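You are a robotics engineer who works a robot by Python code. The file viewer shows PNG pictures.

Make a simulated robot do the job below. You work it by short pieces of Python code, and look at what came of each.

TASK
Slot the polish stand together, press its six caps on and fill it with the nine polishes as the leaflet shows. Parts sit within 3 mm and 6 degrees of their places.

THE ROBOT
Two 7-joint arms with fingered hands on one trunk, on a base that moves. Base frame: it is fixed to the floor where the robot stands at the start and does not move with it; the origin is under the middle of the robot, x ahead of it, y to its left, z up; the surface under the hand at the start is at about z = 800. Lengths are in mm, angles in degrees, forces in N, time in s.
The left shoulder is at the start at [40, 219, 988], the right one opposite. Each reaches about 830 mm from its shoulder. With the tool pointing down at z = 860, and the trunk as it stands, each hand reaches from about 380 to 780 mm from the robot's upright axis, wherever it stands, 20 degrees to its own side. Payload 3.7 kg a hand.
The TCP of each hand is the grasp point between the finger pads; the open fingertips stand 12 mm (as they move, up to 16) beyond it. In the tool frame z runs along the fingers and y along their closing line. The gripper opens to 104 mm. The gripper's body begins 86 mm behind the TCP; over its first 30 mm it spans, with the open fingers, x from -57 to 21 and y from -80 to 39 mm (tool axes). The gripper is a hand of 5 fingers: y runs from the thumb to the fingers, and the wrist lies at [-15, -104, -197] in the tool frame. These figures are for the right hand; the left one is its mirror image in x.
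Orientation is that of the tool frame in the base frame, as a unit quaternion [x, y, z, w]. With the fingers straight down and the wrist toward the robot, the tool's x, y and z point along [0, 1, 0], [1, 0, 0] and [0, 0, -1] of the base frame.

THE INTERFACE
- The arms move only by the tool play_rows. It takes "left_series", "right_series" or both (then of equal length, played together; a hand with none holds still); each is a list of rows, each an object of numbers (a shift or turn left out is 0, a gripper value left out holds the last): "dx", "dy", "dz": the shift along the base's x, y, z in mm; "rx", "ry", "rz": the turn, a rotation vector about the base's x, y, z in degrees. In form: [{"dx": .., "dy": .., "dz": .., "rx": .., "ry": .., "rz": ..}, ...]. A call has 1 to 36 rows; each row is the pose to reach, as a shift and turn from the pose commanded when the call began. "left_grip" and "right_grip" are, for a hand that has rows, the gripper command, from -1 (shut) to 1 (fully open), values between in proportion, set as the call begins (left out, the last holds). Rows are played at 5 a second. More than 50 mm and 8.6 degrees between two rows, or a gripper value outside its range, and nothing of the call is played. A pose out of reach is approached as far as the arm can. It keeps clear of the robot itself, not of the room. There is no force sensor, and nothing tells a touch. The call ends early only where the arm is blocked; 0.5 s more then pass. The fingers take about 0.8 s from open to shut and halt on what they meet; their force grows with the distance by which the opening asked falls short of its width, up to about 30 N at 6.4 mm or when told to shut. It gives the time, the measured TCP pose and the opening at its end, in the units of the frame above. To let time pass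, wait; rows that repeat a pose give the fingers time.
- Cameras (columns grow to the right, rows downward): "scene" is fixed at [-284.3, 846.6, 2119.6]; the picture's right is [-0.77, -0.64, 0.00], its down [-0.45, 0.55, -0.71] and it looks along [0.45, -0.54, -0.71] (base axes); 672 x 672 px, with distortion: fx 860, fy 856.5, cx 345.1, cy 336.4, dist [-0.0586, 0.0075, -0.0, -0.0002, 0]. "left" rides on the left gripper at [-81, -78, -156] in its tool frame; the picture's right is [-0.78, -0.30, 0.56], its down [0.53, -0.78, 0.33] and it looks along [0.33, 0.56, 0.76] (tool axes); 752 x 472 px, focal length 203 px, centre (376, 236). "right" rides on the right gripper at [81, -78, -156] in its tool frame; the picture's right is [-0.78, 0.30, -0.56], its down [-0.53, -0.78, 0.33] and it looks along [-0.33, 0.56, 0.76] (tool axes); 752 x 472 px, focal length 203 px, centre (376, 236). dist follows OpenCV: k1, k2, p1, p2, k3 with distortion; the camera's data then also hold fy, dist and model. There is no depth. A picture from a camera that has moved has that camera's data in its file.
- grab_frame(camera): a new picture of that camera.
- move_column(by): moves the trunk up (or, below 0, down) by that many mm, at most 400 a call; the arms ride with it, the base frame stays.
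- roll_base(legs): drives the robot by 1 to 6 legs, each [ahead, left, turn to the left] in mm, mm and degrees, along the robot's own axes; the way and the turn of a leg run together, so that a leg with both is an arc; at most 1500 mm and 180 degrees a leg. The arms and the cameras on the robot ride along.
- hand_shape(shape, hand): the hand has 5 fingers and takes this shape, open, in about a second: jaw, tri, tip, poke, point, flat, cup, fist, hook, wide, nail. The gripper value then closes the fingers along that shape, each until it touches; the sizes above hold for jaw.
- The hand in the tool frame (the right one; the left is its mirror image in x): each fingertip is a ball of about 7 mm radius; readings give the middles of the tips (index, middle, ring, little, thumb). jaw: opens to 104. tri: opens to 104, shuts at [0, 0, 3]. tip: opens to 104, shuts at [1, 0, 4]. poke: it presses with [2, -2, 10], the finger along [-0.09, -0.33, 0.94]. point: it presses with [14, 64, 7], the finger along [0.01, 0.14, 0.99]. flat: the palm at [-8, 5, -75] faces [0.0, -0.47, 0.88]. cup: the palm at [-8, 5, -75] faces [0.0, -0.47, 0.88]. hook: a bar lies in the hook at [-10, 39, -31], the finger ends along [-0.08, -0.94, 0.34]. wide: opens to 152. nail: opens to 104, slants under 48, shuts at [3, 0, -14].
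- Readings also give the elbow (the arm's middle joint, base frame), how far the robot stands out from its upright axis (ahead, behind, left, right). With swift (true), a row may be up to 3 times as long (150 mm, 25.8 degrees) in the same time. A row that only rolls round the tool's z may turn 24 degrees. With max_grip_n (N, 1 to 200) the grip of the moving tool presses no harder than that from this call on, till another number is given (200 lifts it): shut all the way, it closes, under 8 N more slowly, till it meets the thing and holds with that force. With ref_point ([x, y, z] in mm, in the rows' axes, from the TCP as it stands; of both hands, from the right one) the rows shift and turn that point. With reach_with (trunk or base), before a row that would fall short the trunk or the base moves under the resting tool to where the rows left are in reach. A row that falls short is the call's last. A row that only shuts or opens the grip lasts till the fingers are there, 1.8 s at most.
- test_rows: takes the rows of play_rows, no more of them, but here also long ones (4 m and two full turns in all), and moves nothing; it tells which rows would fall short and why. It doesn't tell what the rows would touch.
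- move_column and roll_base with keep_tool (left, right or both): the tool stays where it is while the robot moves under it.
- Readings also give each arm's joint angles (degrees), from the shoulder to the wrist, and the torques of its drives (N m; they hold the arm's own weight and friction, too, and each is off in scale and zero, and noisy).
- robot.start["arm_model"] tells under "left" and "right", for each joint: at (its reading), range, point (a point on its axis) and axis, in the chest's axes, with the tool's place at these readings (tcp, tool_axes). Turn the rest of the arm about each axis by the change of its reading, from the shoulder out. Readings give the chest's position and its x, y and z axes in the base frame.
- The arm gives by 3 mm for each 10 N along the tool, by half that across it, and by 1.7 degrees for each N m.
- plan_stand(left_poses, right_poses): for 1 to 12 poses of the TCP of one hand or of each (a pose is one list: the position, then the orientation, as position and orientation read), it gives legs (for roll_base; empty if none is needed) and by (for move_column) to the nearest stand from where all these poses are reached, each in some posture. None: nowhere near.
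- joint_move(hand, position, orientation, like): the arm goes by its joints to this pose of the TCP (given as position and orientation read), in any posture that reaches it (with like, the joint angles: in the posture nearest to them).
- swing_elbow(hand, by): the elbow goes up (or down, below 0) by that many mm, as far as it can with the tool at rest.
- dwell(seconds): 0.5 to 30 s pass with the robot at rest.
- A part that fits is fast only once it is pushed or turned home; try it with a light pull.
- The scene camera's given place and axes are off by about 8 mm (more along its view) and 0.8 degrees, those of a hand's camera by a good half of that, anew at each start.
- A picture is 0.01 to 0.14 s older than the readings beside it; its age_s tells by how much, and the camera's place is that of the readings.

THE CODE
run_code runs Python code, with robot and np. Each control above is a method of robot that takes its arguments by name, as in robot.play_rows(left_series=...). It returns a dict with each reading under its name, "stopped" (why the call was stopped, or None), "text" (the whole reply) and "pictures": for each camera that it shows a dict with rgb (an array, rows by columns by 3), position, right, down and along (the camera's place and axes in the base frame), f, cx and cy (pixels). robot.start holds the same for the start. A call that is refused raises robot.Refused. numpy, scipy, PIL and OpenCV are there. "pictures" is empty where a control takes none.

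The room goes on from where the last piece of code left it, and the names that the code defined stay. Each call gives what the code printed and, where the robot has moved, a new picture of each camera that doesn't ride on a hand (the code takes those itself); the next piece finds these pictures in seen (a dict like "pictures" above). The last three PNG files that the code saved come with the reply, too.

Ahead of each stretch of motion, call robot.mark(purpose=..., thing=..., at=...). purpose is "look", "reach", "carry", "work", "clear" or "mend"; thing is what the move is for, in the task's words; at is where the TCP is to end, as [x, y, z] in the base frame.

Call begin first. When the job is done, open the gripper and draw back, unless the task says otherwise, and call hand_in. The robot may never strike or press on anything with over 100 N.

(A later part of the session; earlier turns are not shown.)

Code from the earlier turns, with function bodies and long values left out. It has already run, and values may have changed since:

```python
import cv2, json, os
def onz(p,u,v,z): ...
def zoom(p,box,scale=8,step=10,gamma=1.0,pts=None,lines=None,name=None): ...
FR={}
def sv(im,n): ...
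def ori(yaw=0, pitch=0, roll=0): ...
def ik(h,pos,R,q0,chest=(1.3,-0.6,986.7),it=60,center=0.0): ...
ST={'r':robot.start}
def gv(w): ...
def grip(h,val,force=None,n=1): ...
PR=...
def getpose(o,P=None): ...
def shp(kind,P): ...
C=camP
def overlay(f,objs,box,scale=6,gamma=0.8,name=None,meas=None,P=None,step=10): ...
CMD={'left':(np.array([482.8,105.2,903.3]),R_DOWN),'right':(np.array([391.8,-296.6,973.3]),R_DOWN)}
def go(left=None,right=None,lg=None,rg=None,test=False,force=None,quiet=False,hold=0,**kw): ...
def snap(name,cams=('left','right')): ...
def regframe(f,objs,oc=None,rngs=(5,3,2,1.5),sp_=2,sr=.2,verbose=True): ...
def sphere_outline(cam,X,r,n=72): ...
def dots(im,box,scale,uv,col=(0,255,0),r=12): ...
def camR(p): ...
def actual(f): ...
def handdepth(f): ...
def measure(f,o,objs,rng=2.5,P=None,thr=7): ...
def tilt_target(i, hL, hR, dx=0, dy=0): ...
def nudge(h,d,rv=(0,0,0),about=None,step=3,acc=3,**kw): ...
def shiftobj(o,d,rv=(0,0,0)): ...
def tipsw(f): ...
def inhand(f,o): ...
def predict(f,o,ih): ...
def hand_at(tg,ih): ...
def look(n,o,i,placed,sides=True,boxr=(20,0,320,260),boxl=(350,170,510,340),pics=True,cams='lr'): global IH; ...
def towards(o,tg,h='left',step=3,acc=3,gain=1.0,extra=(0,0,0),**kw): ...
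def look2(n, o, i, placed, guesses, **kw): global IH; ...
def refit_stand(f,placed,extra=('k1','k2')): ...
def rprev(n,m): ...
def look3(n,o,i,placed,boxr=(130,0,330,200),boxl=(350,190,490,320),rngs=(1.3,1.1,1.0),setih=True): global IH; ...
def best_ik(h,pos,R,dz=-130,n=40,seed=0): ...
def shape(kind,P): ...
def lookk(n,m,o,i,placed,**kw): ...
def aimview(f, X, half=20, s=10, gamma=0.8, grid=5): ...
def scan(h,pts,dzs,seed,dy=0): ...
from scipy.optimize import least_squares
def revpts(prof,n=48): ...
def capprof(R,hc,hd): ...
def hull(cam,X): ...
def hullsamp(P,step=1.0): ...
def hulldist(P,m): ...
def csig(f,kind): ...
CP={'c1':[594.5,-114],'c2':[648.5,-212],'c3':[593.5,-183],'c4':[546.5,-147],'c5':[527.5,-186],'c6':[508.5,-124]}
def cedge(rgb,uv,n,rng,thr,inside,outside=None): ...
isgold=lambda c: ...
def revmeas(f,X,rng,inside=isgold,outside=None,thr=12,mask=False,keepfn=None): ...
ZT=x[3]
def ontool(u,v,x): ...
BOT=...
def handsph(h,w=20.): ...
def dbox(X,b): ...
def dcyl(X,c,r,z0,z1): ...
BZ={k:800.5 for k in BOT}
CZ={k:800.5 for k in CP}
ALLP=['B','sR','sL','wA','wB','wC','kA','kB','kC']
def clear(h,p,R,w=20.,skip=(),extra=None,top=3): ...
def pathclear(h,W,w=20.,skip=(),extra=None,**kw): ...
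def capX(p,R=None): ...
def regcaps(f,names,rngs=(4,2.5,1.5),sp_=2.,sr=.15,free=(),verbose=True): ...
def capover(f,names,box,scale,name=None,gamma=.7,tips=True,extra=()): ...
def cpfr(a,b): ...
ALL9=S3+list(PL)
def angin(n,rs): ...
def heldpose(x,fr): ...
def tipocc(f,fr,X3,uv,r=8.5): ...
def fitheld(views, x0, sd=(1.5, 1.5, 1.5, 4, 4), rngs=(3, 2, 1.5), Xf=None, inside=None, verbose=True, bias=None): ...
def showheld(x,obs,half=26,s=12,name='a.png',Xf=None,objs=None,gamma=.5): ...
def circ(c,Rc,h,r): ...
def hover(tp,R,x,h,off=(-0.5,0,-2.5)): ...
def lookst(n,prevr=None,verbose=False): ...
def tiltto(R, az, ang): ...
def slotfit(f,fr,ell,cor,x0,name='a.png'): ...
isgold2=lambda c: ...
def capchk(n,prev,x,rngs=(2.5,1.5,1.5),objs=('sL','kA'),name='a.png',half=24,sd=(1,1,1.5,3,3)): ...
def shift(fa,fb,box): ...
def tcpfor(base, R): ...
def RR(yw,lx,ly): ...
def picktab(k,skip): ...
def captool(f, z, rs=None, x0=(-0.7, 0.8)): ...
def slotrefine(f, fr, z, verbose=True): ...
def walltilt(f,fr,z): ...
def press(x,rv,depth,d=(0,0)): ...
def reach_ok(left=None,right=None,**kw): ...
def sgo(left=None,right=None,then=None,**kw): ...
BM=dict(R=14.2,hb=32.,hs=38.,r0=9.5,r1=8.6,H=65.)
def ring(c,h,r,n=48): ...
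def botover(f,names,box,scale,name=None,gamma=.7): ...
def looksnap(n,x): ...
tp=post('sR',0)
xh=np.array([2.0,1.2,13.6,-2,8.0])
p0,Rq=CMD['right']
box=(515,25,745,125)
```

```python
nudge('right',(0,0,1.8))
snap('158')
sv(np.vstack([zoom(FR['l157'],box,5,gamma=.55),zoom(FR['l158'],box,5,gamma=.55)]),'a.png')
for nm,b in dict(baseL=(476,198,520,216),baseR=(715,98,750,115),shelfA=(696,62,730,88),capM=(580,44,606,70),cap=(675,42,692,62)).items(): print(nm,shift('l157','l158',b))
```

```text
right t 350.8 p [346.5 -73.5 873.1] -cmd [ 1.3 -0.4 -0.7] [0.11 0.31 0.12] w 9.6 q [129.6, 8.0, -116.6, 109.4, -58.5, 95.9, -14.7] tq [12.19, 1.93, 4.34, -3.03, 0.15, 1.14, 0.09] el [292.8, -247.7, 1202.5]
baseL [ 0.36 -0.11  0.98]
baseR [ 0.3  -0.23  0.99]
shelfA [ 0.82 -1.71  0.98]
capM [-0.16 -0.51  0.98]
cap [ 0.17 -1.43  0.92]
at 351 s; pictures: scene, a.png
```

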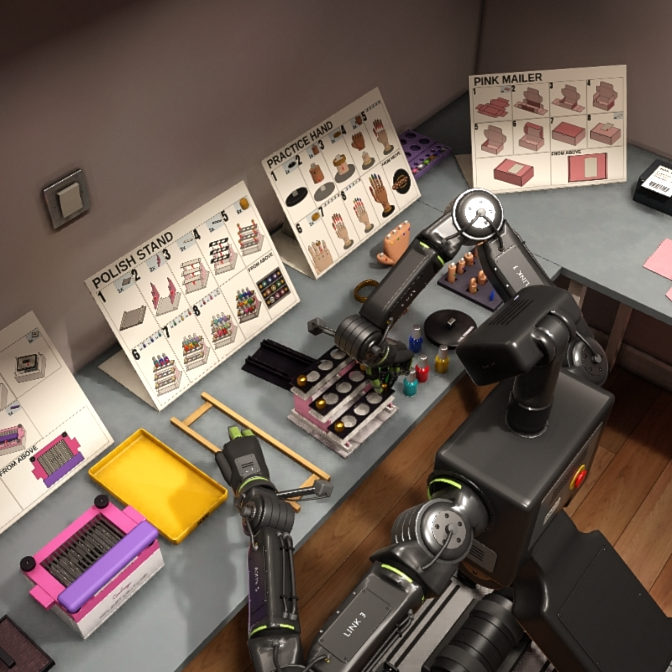

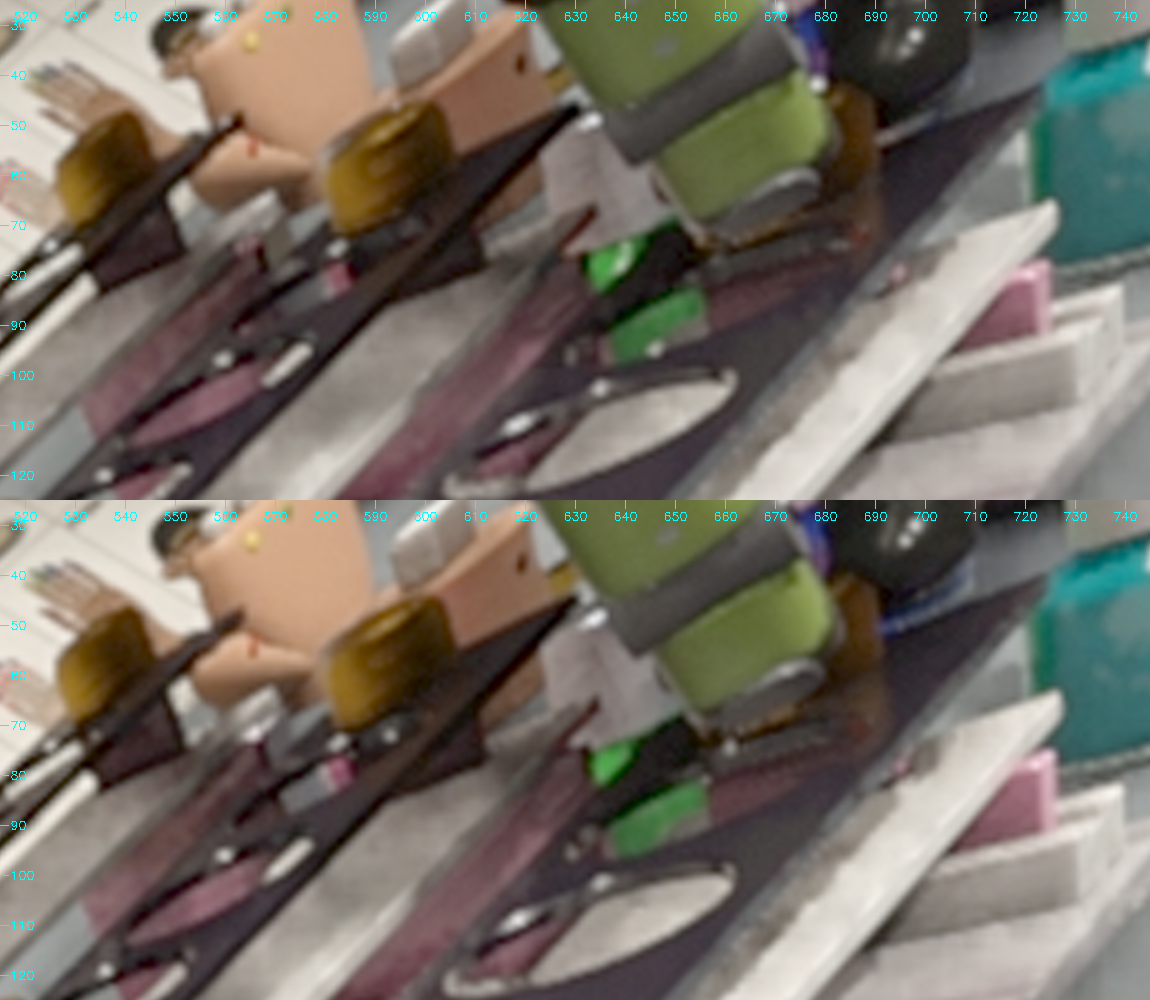

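```python
p0,Rq=CMD['right']
go(right=[(p0+[0,0,-4.8],Rq,3)],acc=3)
robot.mark(purpose='clear',thing='gold cap 6',at=[345,-73,900])
grip('right',gv(25),force=200,n=2)
CP['s6']=tp[:2].copy(); CZ['s6']=tp[2]-10.1
snap('159')
sv(zoom(FR['r131'],(320,360,470,472),8,gamma=.7),'a.png')
sv(zoom(FR['r149'],(0,0,752,472),2,step=50,gamma=.8),'b.png')
sv(zoom(FR['l159'],(600,0,752,130),7,gamma=.6),'c.png')
```

```text
right t 351.7 p [344.9 -71.9 871.6] -cmd [-0.3  1.2  2.6] [ 0.13 -0.03  0.11] w 10.2 q [129.3, 7.8, -116.7, 109.5, -58.7, 95.7, -14.4] tq [10.05, 1.36, 3.44, -2.68, 0.2, 0.4, 0.05] el [293.6, -247.3, 1197.3]
right t 353.2 p [345.  -73.1 868.7] -cmd [-0.2  0.  -0.3] [0.12 0.08 0.11] w 25.7 q [129.1, 7.8, -116.8, 109.6, -58.8, 95.5, -14.3] tq [11.54, 1.55, 3.9, -3.39, -0.03, 0.74, 0.1] el [293.6, -247.3, 1197.3]
  tips [[9.3, 20.1, 4.0], [-8.7, 19.7, 4.6], [-25.1, -6.1, -58.2], [-37.3, -7.8, -63.0], [0.3, -21.4, 3.5]]
at 353 s; pictures: scene, a.png, b.png, c.png
```

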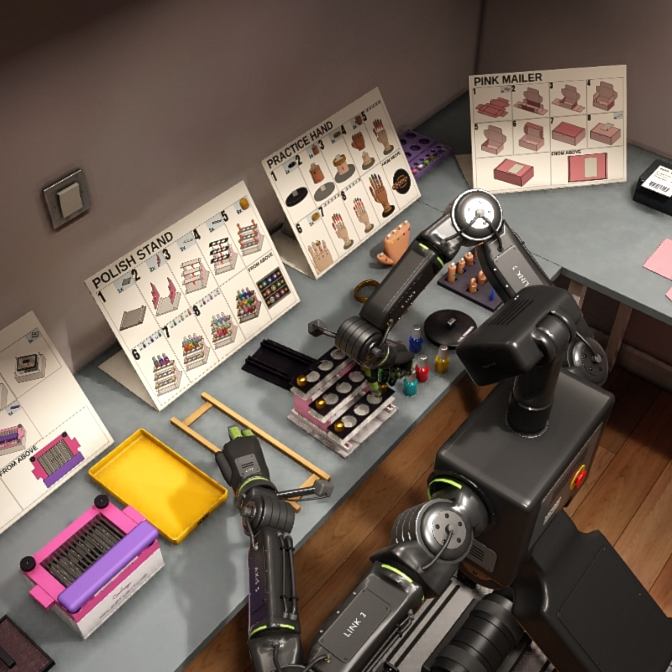

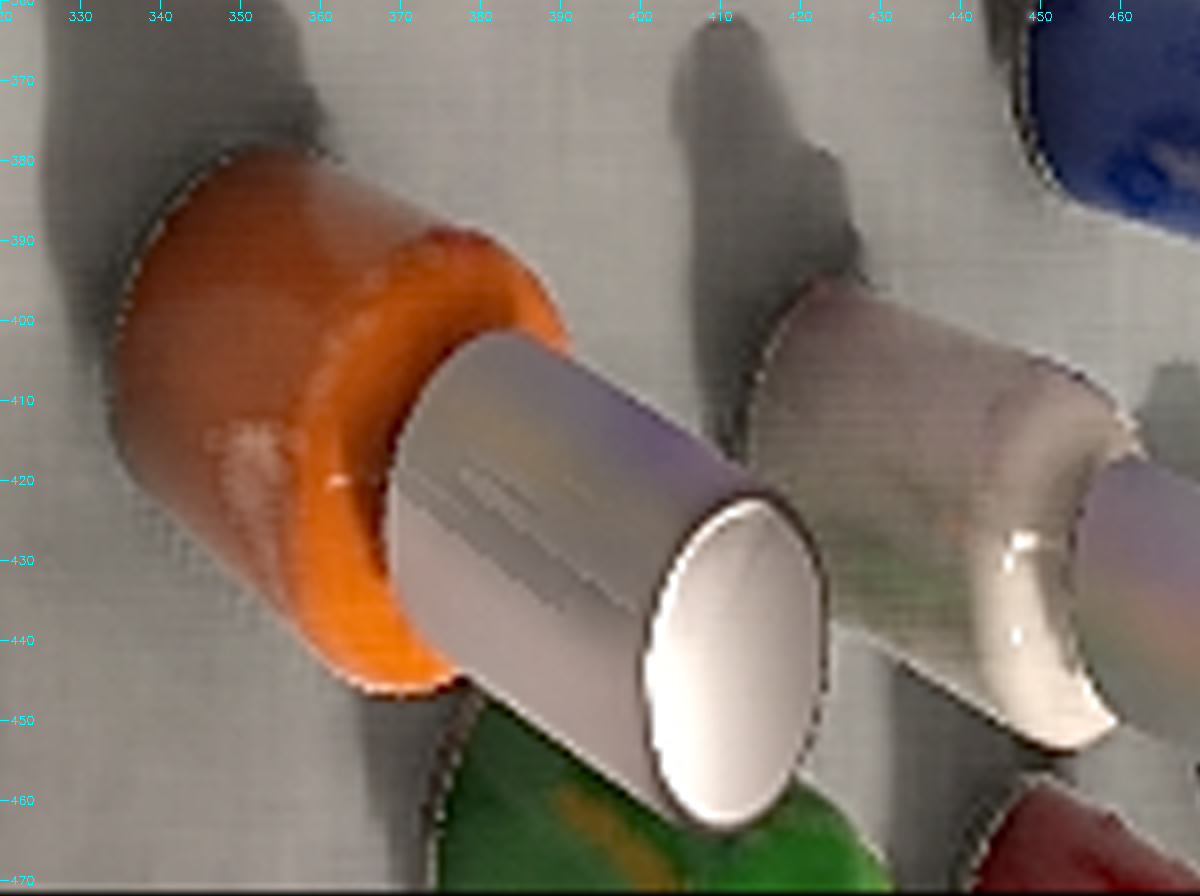

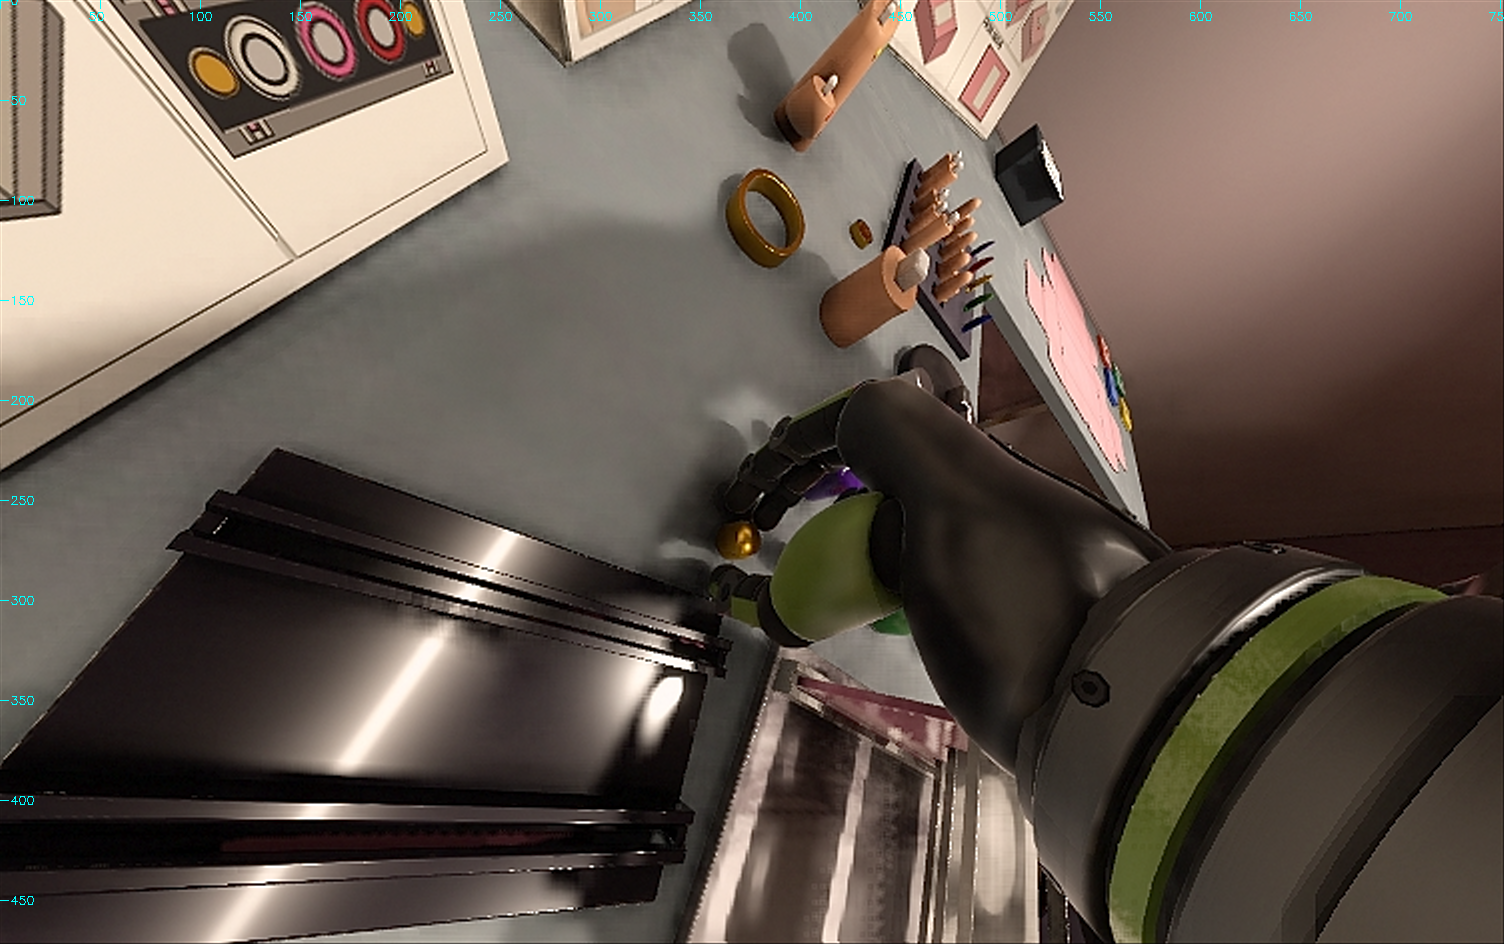

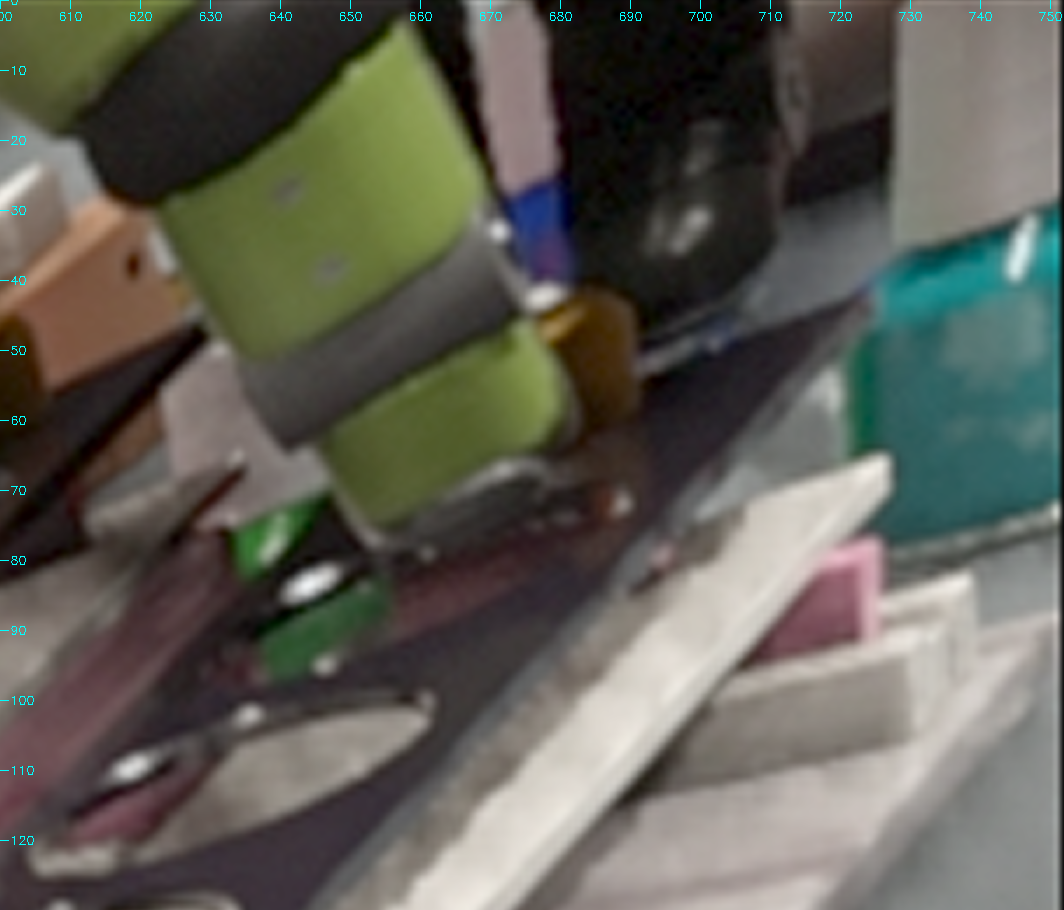

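```python
def bodyX(p,R=None,M=None):
    M=M or BM; B0=revpts([(M['R']-1.0,0),(M['R'],1.5),(M['R'],M['hb']),(M['R']-.8,M['hb']+2),(M['R']-3,M['hb']+3.8)]); return (B0 if R is None else R.apply(B0))+p
def lidX(p,R=None,M=None):
    M=M or BM; B0=revpts([(M['r0'],M['hs']),(M['r1'],M['H']-.5),(M['r1']-.5,M['H'])]); return (B0 if R is None else R.apply(B0))+p
def hsv(c):
    c=np.clip(c,0,255).astype(np.float32)/255; return cv2.cvtColor(c.reshape(-1,1,3),cv2.COLOR_RGB2HSV).reshape(c.shape)
HUE=dict(orange=(5,35),green=(80,150),purple=(255,295),pink=(315,352),blue=(210,250),teal=(160,200),red=(345,12),yellow=(35,62))
def iscol(k):
    if k=='white': return lambda c:np.ones(c.shape[:-1],bool)
    lo,hi=HUE[k]
    def fn(c):
        h=hsv(c); return (((h[...,0]-lo)%360)<=((hi-lo)%360))&(h[...,1]>0.35)
    return fn
anyc=lambda c:np.ones(c.shape[:-1],bool)
def occl(f,k,X3):
    # hidden by another bottle or by the lid?
    c=C(f)['position']; ok=np.ones(len(X3),bool)
    for t in np.linspace(.01,.5,50):
        Q=X3+(c-X3)*t
        for j in BOT:
            r=np.hypot(*(Q[:,:2]-BOT[j]).T); h=Q[:,2]-BZ[j]
            if j!=k: ok&=~((r<15.5)&(h<37)&(h>0))
            if j!=k or t>.03: ok&=~((r<10.5)&(h>37)&(h<66.5)) if j!=k else True
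    return ok
FRS=['r108','r130','r131','r143','r153','r134']
keys=['R','hb','r0','r1','H']; names=list(BOT)
x=np.r_[[BM[k] for k in keys],np.ravel([BOT[k] for k in names])]; x00=x.copy()
def unpack(x): 
    M=dict(BM); M.update(zip(keys,x[:5])); return M,{k:np.r_[x[5+2*i:7+2*i],ZT] for i,k in enumerate(names)}
for rng in (2,1.5):
    M,Pb=unpack(x); obs=[]
    for f in FRS:
        for k in names:
            for fn,ins,out in ((bodyX,iscol(k),anyc if k=='white' else None),(lidX,anyc,anyc)):
                try: m=revmeas(f,fn(Pb[k],None,M),rng,inside=ins,outside=out,thr=10,mask=True,keepfn=lambda X3,uv,n:occl(f,k,X3)&((X3[:,2]>ZT+3) if fn is bodyX else (X3[:,2]>ZT+42)))
                except Exception as e: m=None
                if m is not None and len(m[0])>10: obs.append((f,k,fn,m[0]))
    def res(x):
        M,Pb=unpack(x); return np.concatenate([hulldist(hull(C(f),fn(Pb[k],None,M))[0],m)/.6 for f,k,fn,m in obs]+[(x-x00)/1.5])
    s=least_squares(res,x,loss='cauchy',f_scale=1.); x=s.x
M,Pb=unpack(x); print({k:round(M[k],2) for k in keys},np.median(np.abs(s.fun))*.6)
for k in names: print(k,Pb[k][:2].round(1),(Pb[k][:2]-BOT[k]).round(1),sum(len(o[3]) for o in obs if o[1]==k))
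BM.update(M)
for k in names: BOT[k]=Pb[k][:2]
def botover(f,names,box,scale,name=None,gamma=.7,im=None):
    im=zoom(FR[f],box,scale,gamma=gamma) if im is None else im
    for k in names:
        c=np.r_[BOT[k],BZ[k]]
        for fn in (bodyX,lidX):
            X=fn(c)
            if ((X-C(f)['position'])@C(f)['along']).min()>20: dots(im,box,scale,hullsamp(hull(C(f),X)[0])[0],(0,255,0))
    if name: sv(im,name)
    return im
botover('r130',BOT,(310,290,540,472),5,'a.png'); botover('r143',BOT,(255,110,430,260),6,'b.png');
```

```text
{'R': np.float64(13.96), 'hb': np.float64(32.51), 'r0': np.float64(10.06), 'r1': np.float64(8.31), 'H': np.float64(65.94)} 0.2984050682573459
orange [ 445.3 -130.7] [ 0.3 -0.1] 529
green [ 389.  -140.2] [0.5 0.8] 227
purple [ 474.8 -184.6] [-0.2  0.4] 414
pink [ 470.3 -234.9] [-0.2  0.1] 223
white [ 389.  -187.5] [0.5 0.5] 595
blue [ 389.3 -247.5] [0.3 1.5] 323
teal [ 328.1 -141.4] [1.1 1.2] 82
red [ 330.6 -187.3] [0.1 0.7] 106
yellow [ 313.  -234.4] [0.5 1.2] 185
at 353 s; pictures: a.png, b.png
```

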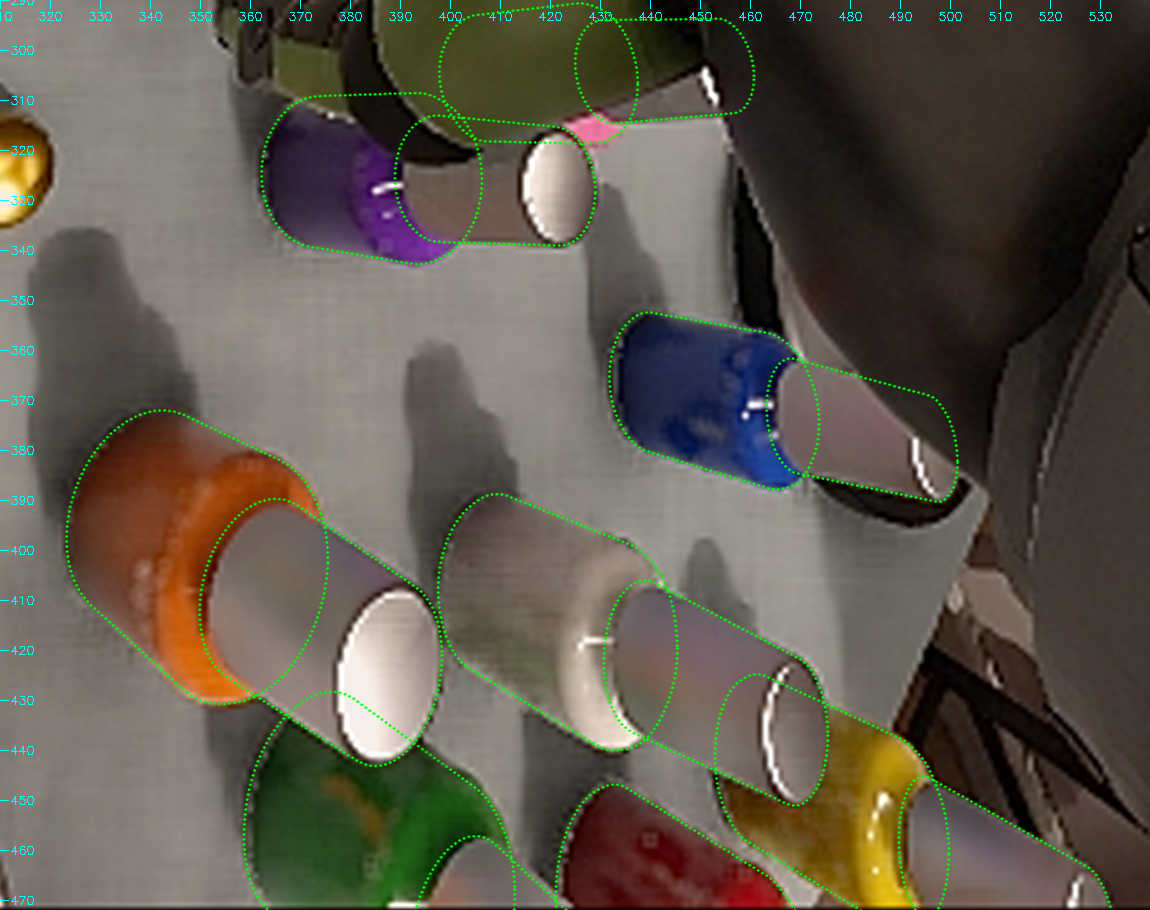

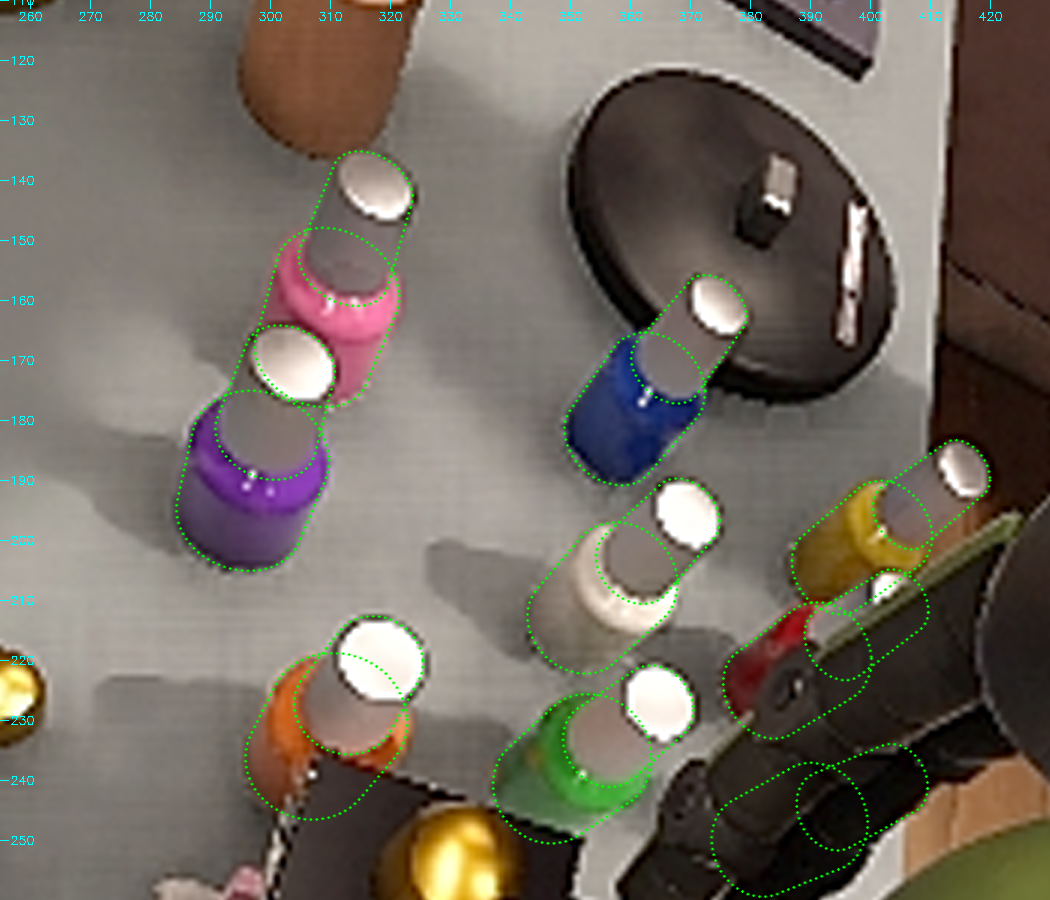

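```python
print(onz(C('r143'),309,136,ZT),onz(C('r143'),295,122,ZT),onz(C('r143'),376,150,ZT+6),onz(C('r143'),385,136,ZT+25))
ORDER=[('teal','kC',1),('blue','kC',0),('purple','kC',-1),('orange','kB',1),('yellow','kB',0),('green','kB',-1),('white','kA',1),('pink','kA',0),('red','kA',-1)]
def hole(k,j):
    t,R=getpose(k); return t+R.apply([0,j*PR['hp'],0])
print([hole(k,j).round(1) for _,k,j in ORDER])
def btcp(base,R,h=55.): return np.array(base)+[0,0,h]-R.apply([-0.9,0.8,3.5])
BOT0={k:np.array(v) for k,v in BOT.items()}; BZ0=dict(BZ)
yaws=list(range(-130,31,10))
print(' '*14,' '.join('%5d'%y for y in yaws))
for nm,k,j in ORDER:
    b=np.r_[BOT[nm],ZT]
    print('%-7s pick  '%nm,' '.join('%5.0f'%clear('right',btcp(b,ori(y)),ori(y),w=32,skip=(nm,),top=1)[0][0] for y in yaws))
    hb=hole(k,j)-[0,0,PR['hs']]; BOT[nm]=hb[:2]; BZ[nm]=hb[2]
    print('%-7s place '%nm,' '.join('%5.0f'%clear('right',btcp(hb,ori(y)),ori(y),w=28,skip=(nm,),top=1)[0][0] for y in yaws))
BOT.update(BOT0); BZ.update(BZ0)
```

```text
[ 482.81360041 -299.68172711  800.39509475] [ 508.70589328 -313.81443496  800.39509475] [ 365.09985172 -335.26551421  806.39509475] [ 358.9499691  -357.9959305   825.39509475]
[array([442. ,  24.5, 915.3]), array([440.3, -13.4, 915.3]), array([438.6, -51.3, 915.3]), array([396. ,  26.4, 885.5]), array([394.3, -11.5, 885.5]), array([392.6, -49.4, 885.5]), array([350.4,  28.7, 855.5]), array([348.7,  -9.2, 855.5]), array([347. , -47.1, 855.5])]
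                -130  -120  -110  -100   -90   -80   -70   -60   -50   -40   -30   -20   -10     0    10    20    30
teal    pick       4    -1    -4    -4    -4    -8    -8    -3     2     9    12    10    10     7     5     6    10
teal    place     14    13    12    12    12    12    12    13    14    16    18    20    21    18    16    14    13
blue    pick      24    19    14    11    10    11    13    17    22    27    30    27    26    26    25    24    24
blue    place      6     1    -3    -6    -7    -6    -2     2     6    11    16    20    21    18    14    10     6
purple  pick       4     0    -0     1    -3    -4    -0     5    11    15    19    22    25    28    31    29    24
purple  place      6     1    -3    -6    -7    -6    -2     2     6    11    14    16    18    18    14    10     6
orange  pick      -4    -9   -15   -19   -19   -19   -17   -14   -10    -4     2     8    12     9     8     8     5
orange  place      6     9    12    12    10     6     4     2     0    -3    -7   -10    -8   -14   -15    -9    -4
yellow  pick       7     4     3     4     6    10    15    20    25    30    34    30    26    21    16    11     6
yellow  place     -0     1    -3    -6    -7    -6    -2     2     0    -3    -7   -10    -8   -14   -15    -9    -4
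green   pick       1    -2    -3    -2    -4    -7    -5    -0     5    12    17    20    22    25    21    16    13
green   place     -0     1    -3    -6    -7    -6    -2     2     0    -3    -7   -10    -8   -14   -15    -9    -4
white   pick      20    23    25    27    30    34    36    33    28    22    17    13    10     9     9    12    16
white   place      6     8    12    12     9     6     3     1     0    -4    -8   -11    -8   -14   -14    -9    -4
pink    pick      80    76    74    71    70    72    77    83    71    64    64    70    80    91    94    99   105
pink    place     -0     1    -3    -6    -7    -6    -2     1     0    -4    -8   -11    -8   -14   -14    -9    -4
red     pick      56    53    52    54    56    55    60    65    69    74    79    85    85    79    73    68    63
red     place     -0     1    -3    -6    -7    -6    -2     1     0    -4    -8   -11    -8   -14   -14    -9    -4
at 353 s; pictures: none, as the robot has not moved
```

```python
S=handsph('right',11.); print(S[S[:,2]>-45].round(1))
def handover(f,fr,w,box,scale,gamma=.5):
    im=zoom(FR[f],box,scale,gamma=gamma); p,R=actual(fr); S=handsph('right',w)
    for s in S[S[:,2]>-50]: dots(im,box,scale,sphere_outline(C(f),p+R.apply(s[:3]),s[3]),(255,255,0))
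    return im
sv(np.hstack([handover('l124','r124',8.,(440,40,570,170),5),zoom(FR['l124'],(440,40,570,170),5,gamma=.5)]),'a.png')
sv(np.hstack([handover('l122','r122',8.,(400,0,530,100),5),zoom(FR['l122'],(400,0,530,100),5,gamma=.5)]),'b.png')
```

```text
[[  8.5  12.8   3.5   7.2]
 [  9.   21.8  -9.    8.5]
 [  9.   21.8  -9.    8.5]
 [  9.3  24.7 -17.    8.7]
 [  9.7  27.7 -25.    8.8]
 [ 10.   30.6 -33.    9. ]
 [ 10.   30.6 -33.    9. ]
 [ 10.6  30.5 -40.8   9.6]
 [ -8.5  12.8   3.5   7.2]
 [ -8.   25.8  -6.    8.5]
 [ -8.   25.8  -6.    8.5]
 [ -7.7  30.1 -13.7   8.7]
 [ -7.3  34.3 -21.3   8.8]
 [ -7.   38.6 -29.    9. ]
 [ -7.   38.6 -29.    9. ]
 [ -6.8  37.2 -36.7   9.5]
 [ -6.7  35.7 -44.3  10. ]
 [-26.8  23.2 -41.6   9.6]
 [-27.   22.  -34.    9. ]
 [-27.   22.  -34.    9. ]
 [-26.7  13.7 -37.3   8.8]
 [-26.3   5.3 -40.7   8.7]
 [-26.   -3.  -44.    8.5]
 [-26.   -3.  -44.    8.5]
 [-43.   18.  -43.    9. ]
 [-43.   18.  -43.    9. ]
 [  0.  -12.8   3.    7.5]
 [  0.  -17.8  -7.5   8.8]
 [  0.  -22.8 -18.   10. ]
 [  0.  -22.8 -18.   10. ]
 [  0.  -26.2 -25.   11.2]
 [  0.  -29.6 -32.   12.5]
 [  0.  -33.  -39.   13.8]]
at 353 s; pictures: a.png, b.png
```

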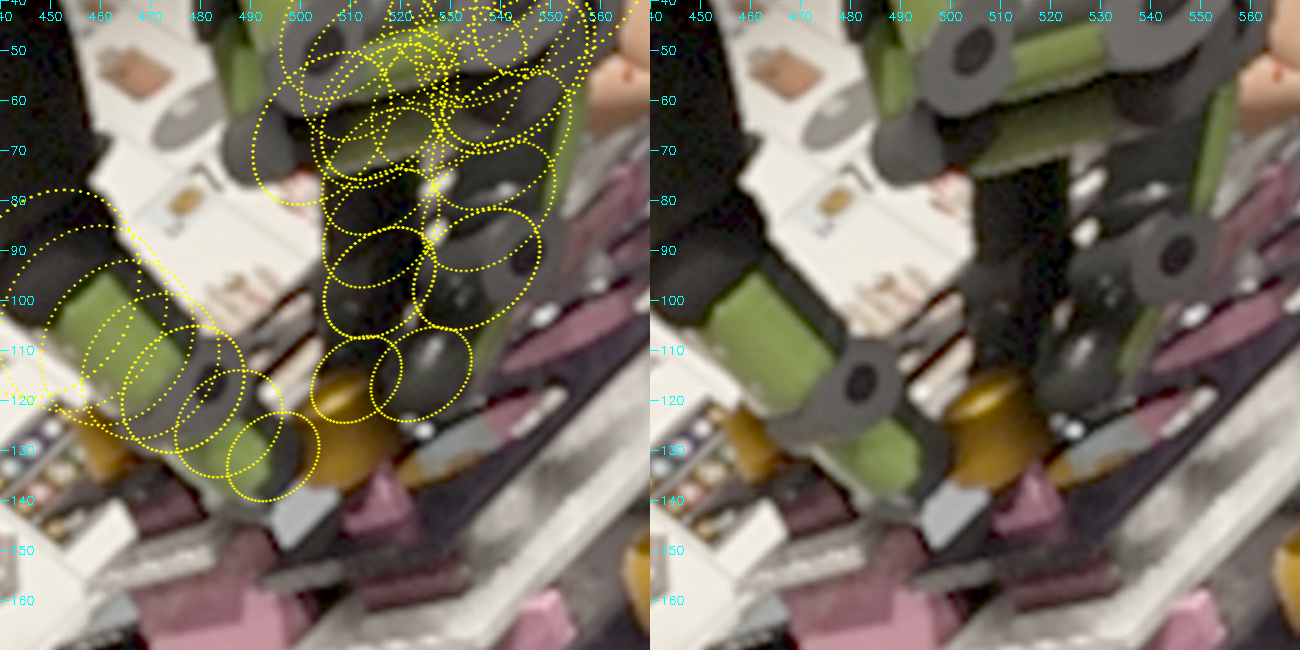

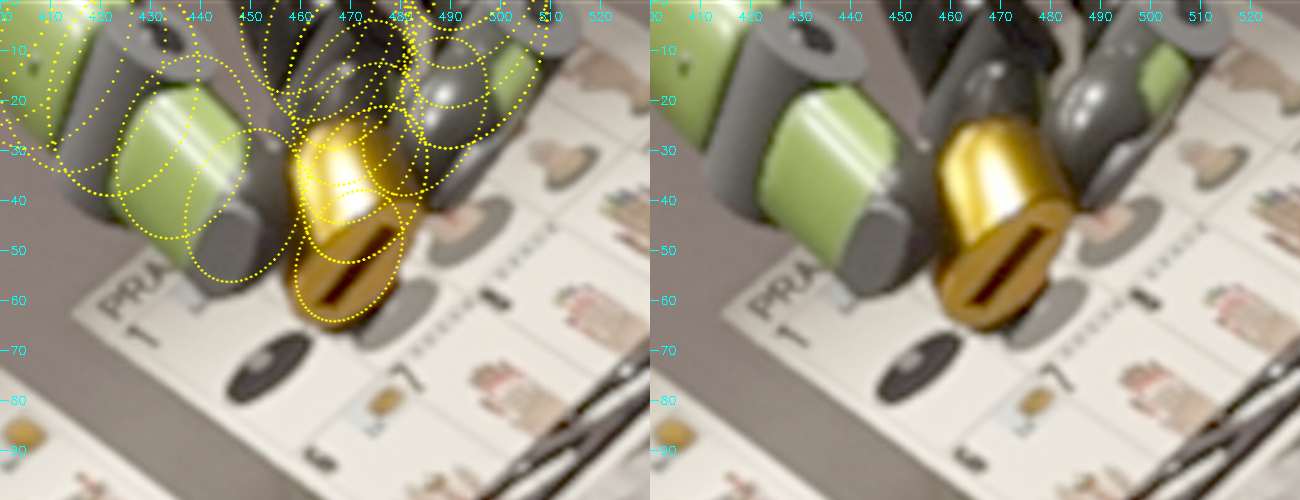

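```python
def handsph(h,w=20.):
    s=w/2+7.3; sx=1 if h=='right' else -1
    ch=[[(8.5,s,3.5,7.4),(9,s+9,-9,8.7),(10,s*.75+21,-33,9),(13,30,-72,12)],
        [(-8.5,s,3.5,7.4),(-8,s+13,-6,8.7),(-7,s*.75+29,-29,9),(-6,30,-75,12)],
        [(-26,28,-72,12),(-27,22,-34,9),(-26,-3,-44,8.5),(-25,-6,-60,8)],
        [(-46,22,-76,12),(-43,18,-43,9),(-39,-3,-51,8.5),(-36,-7,-66,8)],
        [(0,-s-.7,3,8.2),(0,-s-11.5,-17,10.5),(0,-s*.5-30,-46,15),(0,-38,-75,24)],
        [(-18,0,-100,39),(-18,-42,-115,39),(-15,-104,-197,45)],
        [(81,-78,-162,24),(30,-90,-180,20)]]
    out=[]
    for c in ch:
        c=np.array(c,float)
        for a,b in zip(c[:-1],c[1:]):
            n=max(3,int(np.linalg.norm(a[:3]-b[:3])/4)); out+=list(a+(b-a)*np.linspace(0,1,n)[:,None])
    out=np.array(out); out[:,0]*=sx; return out
OBS={'wristpc':((490,-322),24,800,885),'disc':((365,-337),56,800,830)}
def clear(h,p,R,w=20.,skip=(),extra=None,top=3):
    S=handsph(h,w)
    if extra is not None: S=np.vstack([S,extra])
    X=R.apply(S[:,:3])+p; r=S[:,3]; D={}
    for o in ALLP+['H']:
        t,Ro=getpose(o); Y=Ro.inv().apply(X-t); D[o]=np.min([dbox(Y,b) for b in shp(o[0],PR)[1]],0)-r
    for k,v in BOT.items(): D[k]=np.min([dcyl(X,v,14.1,BZ[k],BZ[k]+36),dcyl(X,v,10,BZ[k],BZ[k]+48),dcyl(X,v,9.3,BZ[k],BZ[k]+58),dcyl(X,v,8.6,BZ[k],BZ[k]+66)],0)-r
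    for k,v in CP.items(): D[k]=dcyl(X,v,8.7,CZ[k],CZ[k]+16)-r
    for k,(v,rr,z0,z1) in OBS.items(): D[k]=dcyl(X,v,rr,z0,z1)-r
    res=sorted((round(float(v.min()),1),k,S[v.argmin(),:3].round(0).astype(int).tolist()) for k,v in D.items() if k not in skip)
    return res[:top]
HG=60.
def btcp(base,R,h=None): return np.array(base)+[0,0,HG if h is None else h]-R.apply([-0.9,0.8,3.5])
yaws=list(range(-130,11,10))
print(' '*14,' '.join('%5d'%y for y in yaws))
for nm,k,j in ORDER:
    b=np.r_[BOT[nm],ZT]
    print('%-7s pick  '%nm,' '.join('%5.0f'%clear('right',btcp(b,ori(y)),ori(y),w=27,skip=(nm,),top=1)[0][0] for y in yaws))
    hb=hole(k,j)-[0,0,PR['hs']]; BOT[nm]=hb[:2]; BZ[nm]=hb[2]
    for w in (11,18):
        print('%-7s put%2d '%(nm,w),' '.join('%5.1f'%clear('right',btcp(hb,ori(y)),ori(y),w=w,skip=(nm,),top=1)[0][0] for y in yaws))
BOT.update(BOT0); BZ.update(BZ0)
q0=ST['r']['right_joint angles']; ch=ST['r']['chest position']
print('IK margins'); 
for nm,k,j in ORDER:
    for lab,b in (('pick',np.r_[BOT[nm],ZT]),('put',hole(k,j)+[0,0,12])):
        out=[]
        for y in yaws:
            q,err,mg,el=ik('right',btcp(b,ori(y)),ori(y),q0,ch,center=.3,it=80); out.append('%5.0f'%mg if err<1 else '  x%2.0f'%min(err,99))
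        print('%-7s %-5s '%(nm,lab),' '.join(out))
```

```text
-130  -120  -110  -100   -90   -80   -70   -60   -50   -40   -30   -20   -10     0    10
teal    pick       6     3     1     1    -1    -3    -4    -1     4    10    14    14    14    11    10
teal    put11   18.2  17.5  17.1  16.9  16.8  16.9  17.1  17.4  18.1  19.0  20.1  21.3  20.4  19.3  18.3
teal    put18   17.9  17.2  16.8  16.7  16.7  16.7  16.8  17.1  17.9  19.0  20.4  22.0  21.8  20.2  18.9
blue    pick      25    21    17    14    13    13    16    19    23    28    32    29    28    28    29
blue    put11    8.8   5.8   3.4   1.8   1.3   1.8   3.4   5.8   8.7  11.9  15.3  18.0  16.3  13.7  11.3
blue    put18    7.6   4.0   1.0  -1.1  -1.8  -1.0   1.1   4.2   7.8  11.7  15.4  18.5  18.2  15.1  12.0
purple  pick       7     5     4     4     1     0     2     6    12    17    21    25    29    32    33
purple  put11    8.8   5.8   3.4   1.8   1.3   1.8   3.4   5.8   8.7  11.9  15.3  18.0  16.3  13.7  11.3
purple  put18    7.6   4.0   1.0  -1.1  -1.8  -1.0   1.1   4.2   7.8  11.7  15.4  18.5  18.2  15.1  12.0
orange  pick      -2    -7   -13   -17   -17   -17   -15   -12    -8    -3     3    10    14    12    10
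orange  put11   11.8  13.5  15.5  13.8  11.9  10.4   9.2   7.8   5.1   0.9  -2.4  -3.2  -3.1  -8.4  -9.5
orange  put18   10.1  12.1  14.6  14.2  11.8   9.8   8.2   7.0   4.1   0.1  -4.2  -5.7  -4.3 -10.6 -11.7
yellow  pick       9     6     5     5     8    11    16    20    25    29    32    29    25    21    17
yellow  put11    5.4   5.8   3.4   1.8   1.3   1.8   3.4   5.8   5.1   0.9  -2.4  -3.2  -3.1  -8.4  -9.5
yellow  put18    3.9   4.0   1.0  -1.1  -1.8  -1.0   1.1   4.2   4.1   0.1  -4.2  -5.7  -4.3 -10.6 -11.7
green   pick       2    -0     1     2    -1    -3    -2     2     7    12    17    20    24    27    22
green   put11    5.4   5.8   3.4   1.8   1.3   1.8   3.4   5.8   5.1   0.9  -2.4  -3.2  -3.1  -8.4  -9.5
green   put18    3.9   4.0   1.0  -1.1  -1.8  -1.0   1.1   4.2   4.1   0.1  -4.2  -5.7  -4.3 -10.6 -11.7
white   pick      21    27    28    31    34    38    38    34    29    24    19    15    13    12    12
white   put11   11.4  13.1  15.1  13.3  11.5  10.0   8.8   7.3   4.5   0.3  -2.9  -3.5  -3.7  -8.9  -9.7
white   put18    9.6  11.7  14.1  13.7  11.4   9.4   7.8   6.6   3.5  -0.5  -4.7  -6.1  -4.9 -11.2 -11.8
pink    pick      31    27    23    22    19    15    14    15    18    23    24    22    21    21    24
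pink    put11    4.9   5.8   3.4   1.8   1.3   1.8   3.4   5.8   4.5   0.3  -2.9  -3.5  -3.7  -8.9  -9.7
pink    put18    3.3   4.0   1.0  -1.1  -1.8  -1.0   1.1   4.2   3.5  -0.5  -4.7  -6.1  -4.9 -11.2 -11.8
red     pick      58    56    55    56    59    58    63    67    68    70    73    77    81    80    74
red     put11    4.9   5.8   3.4   1.8   1.3   1.8   3.4   5.8   4.5   0.3  -2.9  -3.5  -3.7  -8.9  -9.7
red     put18    3.3   4.0   1.0  -1.1  -1.8  -1.0   1.1   4.2   3.5  -0.5  -4.7  -6.1  -4.9 -11.2 -11.8
IK margins
teal    pick      15    16    16    18    19    19    15    11     7     4     0   x 8   x14   x18   x19
teal    put      x19   x13   x 6     0     1     5    10    13    17    20    24    27    30    33    36
blue    pick       9    10    11    12    13    14    14    14    11     8     6     5     5     6     7
blue    put      x 9   x 2     0     1     4     8    12    15    18    21    24    26    29    32    35
purple  pick       6     8    10    12    14    16    18    19    21    23    26    24    23    23    24
purple  put        0     0     0     3     7    10    13    16    18    21    23    26    29    32    32
orange  pick       8     9    11    13    15    17    19    21    22    24    23    21    19    18    18
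orange  put        0     0     0     3     6    10    13    16    19    22    25    27    30    31    29
yellow  pick      11    12    12    13    11     7     3   x 1   x12   x21   x29   x33   x34   x32   x27
yellow  put        0     1     4     6     9    12    15    17    20    22    25    27    28    26    24
green   pick      12    13    14    15    17    18    20    21    18    14    11     9     7     6     6
green   put        2     4     6     8    10    13    15    18    20    22    24    26    23    21    20
white   pick      11    12    13    14    15    17    18    18    14    11     8     6     5     5     5
white   put        5     5     7     8    10    12    14    16    18    21    24    28    25    22    20
pink    pick       6     8    10    12    13    15    16    18    20    23    23    22    22    22    24
pink    put        7     8     9    11    13    15    17    19    21    24    26    22    19    16    15
red     pick      13    14    15    16    17    14    10     6     3   x 1   x10   x17   x21   x22   x20
red     put        9     9    11    12    14    16    18    20    22    23    19    16    13    11    10
at 353 s; pictures: none, as the robot has not moved
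```

```python
PY=dict(teal=-37,blue=-42,purple=-36,orange=-14,yellow=-82,green=-32,white=-60,pink=-50,red=-80)
PUT=dict(teal=-42,blue=-40,purple=-38,orange=-62,yellow=-57,green=-57,white=-64,pink=-57,red=-57)
nm='teal'; R2=ori(PY[nm]); pt=btcp(np.r_[BOT[nm],ZT],R2)+[0,0,0.5]; print(pt)
p0,Rq=CMD['right']
W=[(p0+[-2,-1,24],Rq,12),(p0+[-12,-30,38],ori(-65),25),(pt+[0,0,34],R2,22),(pt+[0,0,14],R2,12),(pt,R2,7)]
pathclear('right',W,w=27)
reach_ok(right=W)
```

```text
[ 328.03998975 -140.2279504   864.39509475]
6s6 11kB 13kB 18s6 20s6 24s6 28s6 28tea 27tea 26tea 25tea 24tea 24tea 23tea 16tea 8tea 5tea 5tea
18 rows every row is in reach
at 353 s; pictures: scene
```

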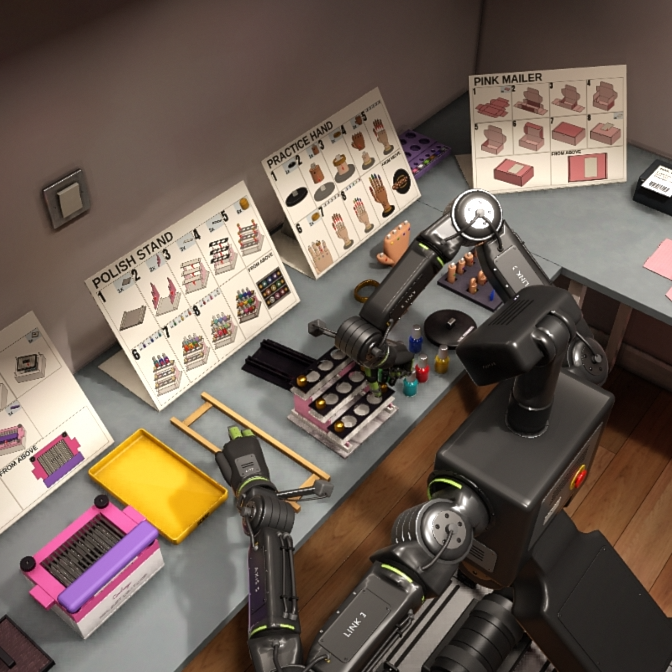

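```python
robot.mark(purpose='reach',thing='teal polish',at=[328,-140,864])
sgo(right=W[:-1],rg=gv(27))
def bmask(f,k,X3,pos=None):
    # not hidden by other bottles
    c=C(f)['position']; ok=np.ones(len(X3),bool)
    for t in np.linspace(.005,.6,90):
        Q=X3+(c-X3)*t
        for j in BOT:
            if j==k: continue
            r=np.hypot(*(Q[:,:2]-BOT[j]).T); h=Q[:,2]-BZ[j]
            ok&=~(((r<15.3)&(h<37)&(h>0))|((r<10.8)&(h>37)&(h<67)))
    return ok
def hmask(f,fr,X3,w,margin=1.5):
    p,R=actual(fr); S=handsph('right',w); S=S[S[:,2]>-120]; T=R.apply(S[:,:3])+p; c=C(f)['position']
    d=X3-c; L=np.linalg.norm(d,axis=1); d=d/L[:,None]; s=(T-c)@d.T
    dist=np.sqrt(np.maximum(((T-c)**2).sum(1)[:,None]-s**2,0))
    return ~((dist<S[:,3:4]+margin)&(s<L[None]+2)).any(0)
def standing(f,k,rngs=(3,2,1.5),w=27.):
    # where a standing bottle is, with the frame as registered
    xy=np.array(BOT[k],float)
    for rng in rngs:
        obs=[]
        for fn,ins,out,zm in ((bodyX,iscol(k),anyc if k=='white' else None,3),(lidX,anyc,anyc,44)):
            m=revmeas(f,fn(np.r_[xy,BZ[k]]),rng,inside=ins,outside=out,thr=8,keepfn=lambda X3,uv,n:bmask(f,k,X3)&hmask(f,f,X3,w)&(X3[:,2]>BZ[k]+zm))
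            if m is not None and len(m[0])>4: obs.append((fn,m[0]))
        s=least_squares(lambda q:np.concatenate([hulldist(hull(C(f),fn(np.r_[q,BZ[k]]))[0],m)/.6 for fn,m in obs]+[(q-BOT[k])/2]),xy,loss='cauchy'); xy=s.x
    return xy,obs
def pickchk(n,k,name='a.png'):
    snap(n); f='r'+n
    for i in range(6): PR['fr.%s.%d'%(f,i)]=0.
    xy,obs=standing(f,k); p,R=actual(f)
    print(k,'seen at',xy.round(1),'vs',np.round(BOT[k],1),[len(m) for _,m in obs],'grip point in tool',R.inv().apply(np.r_[xy,BZ[k]+HG]-p).round(1),'move',(btcp(np.r_[xy,BZ[k]],R)-p).round(1))
    box=(315,235,415,325); im=zoom(FR[f],box,9,gamma=.55)
    for fn in (bodyX,lidX): dots(im,box,9,hullsamp(hull(C(f),fn(np.r_[xy,BZ[k]]))[0])[0],(0,255,0))
    for fn,m in obs: dots(im,box,9,m,(255,0,0))
    sv(im,name); return btcp(np.r_[xy,BZ[k]],R)-p
d=pickchk('160','teal')
for i in range(6): PR['fr.l160.%d'%i]=0.
regframe('l160',ALL9,rngs=(4,3,2,1.5,1.5))
box=(440,25,752,225); im=overlay('l160',ALL9,box,4)
for k in CP: dots(im,box,4,hullsamp(hull(C('l160'),capX(np.r_[CP[k],CZ[k]]))[0])[0],(0,255,255))
sv(im,'b.png')
```

```text
16 rows every row is in reach
right t 356.8 p [ 328.6 -139.3  878.1] -cmd [ 0.6  0.9 -0.3] [ 0.1  -0.21 -0.02] w 27.5 q [135.6, 27.9, -114.6, 140.8, -88.1, 89.0, -39.2] tq [9.26, -1.49, 3.66, -3.45, -0.36, 0.51, 0.1] el [247.7, -351.1, 1210.4]
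teal seen at [ 326.2 -143.6] vs [ 328.1 -141.4] [23, 40] grip point in tool [-3.9  1.8 18.1] move [ -1.   -3.  -14.6]
l160 B:400/537(0.31) sR:43/116(0.41) sL:77/162(0.30) wA:159/207(0.18) wB:82/170(0.15) wC:113/188(0.25) kA:346/527(0.21) kB:261/385(0.16) kC:226/306(0.36)
at 357 s; pictures: scene, a.png, b.png
```

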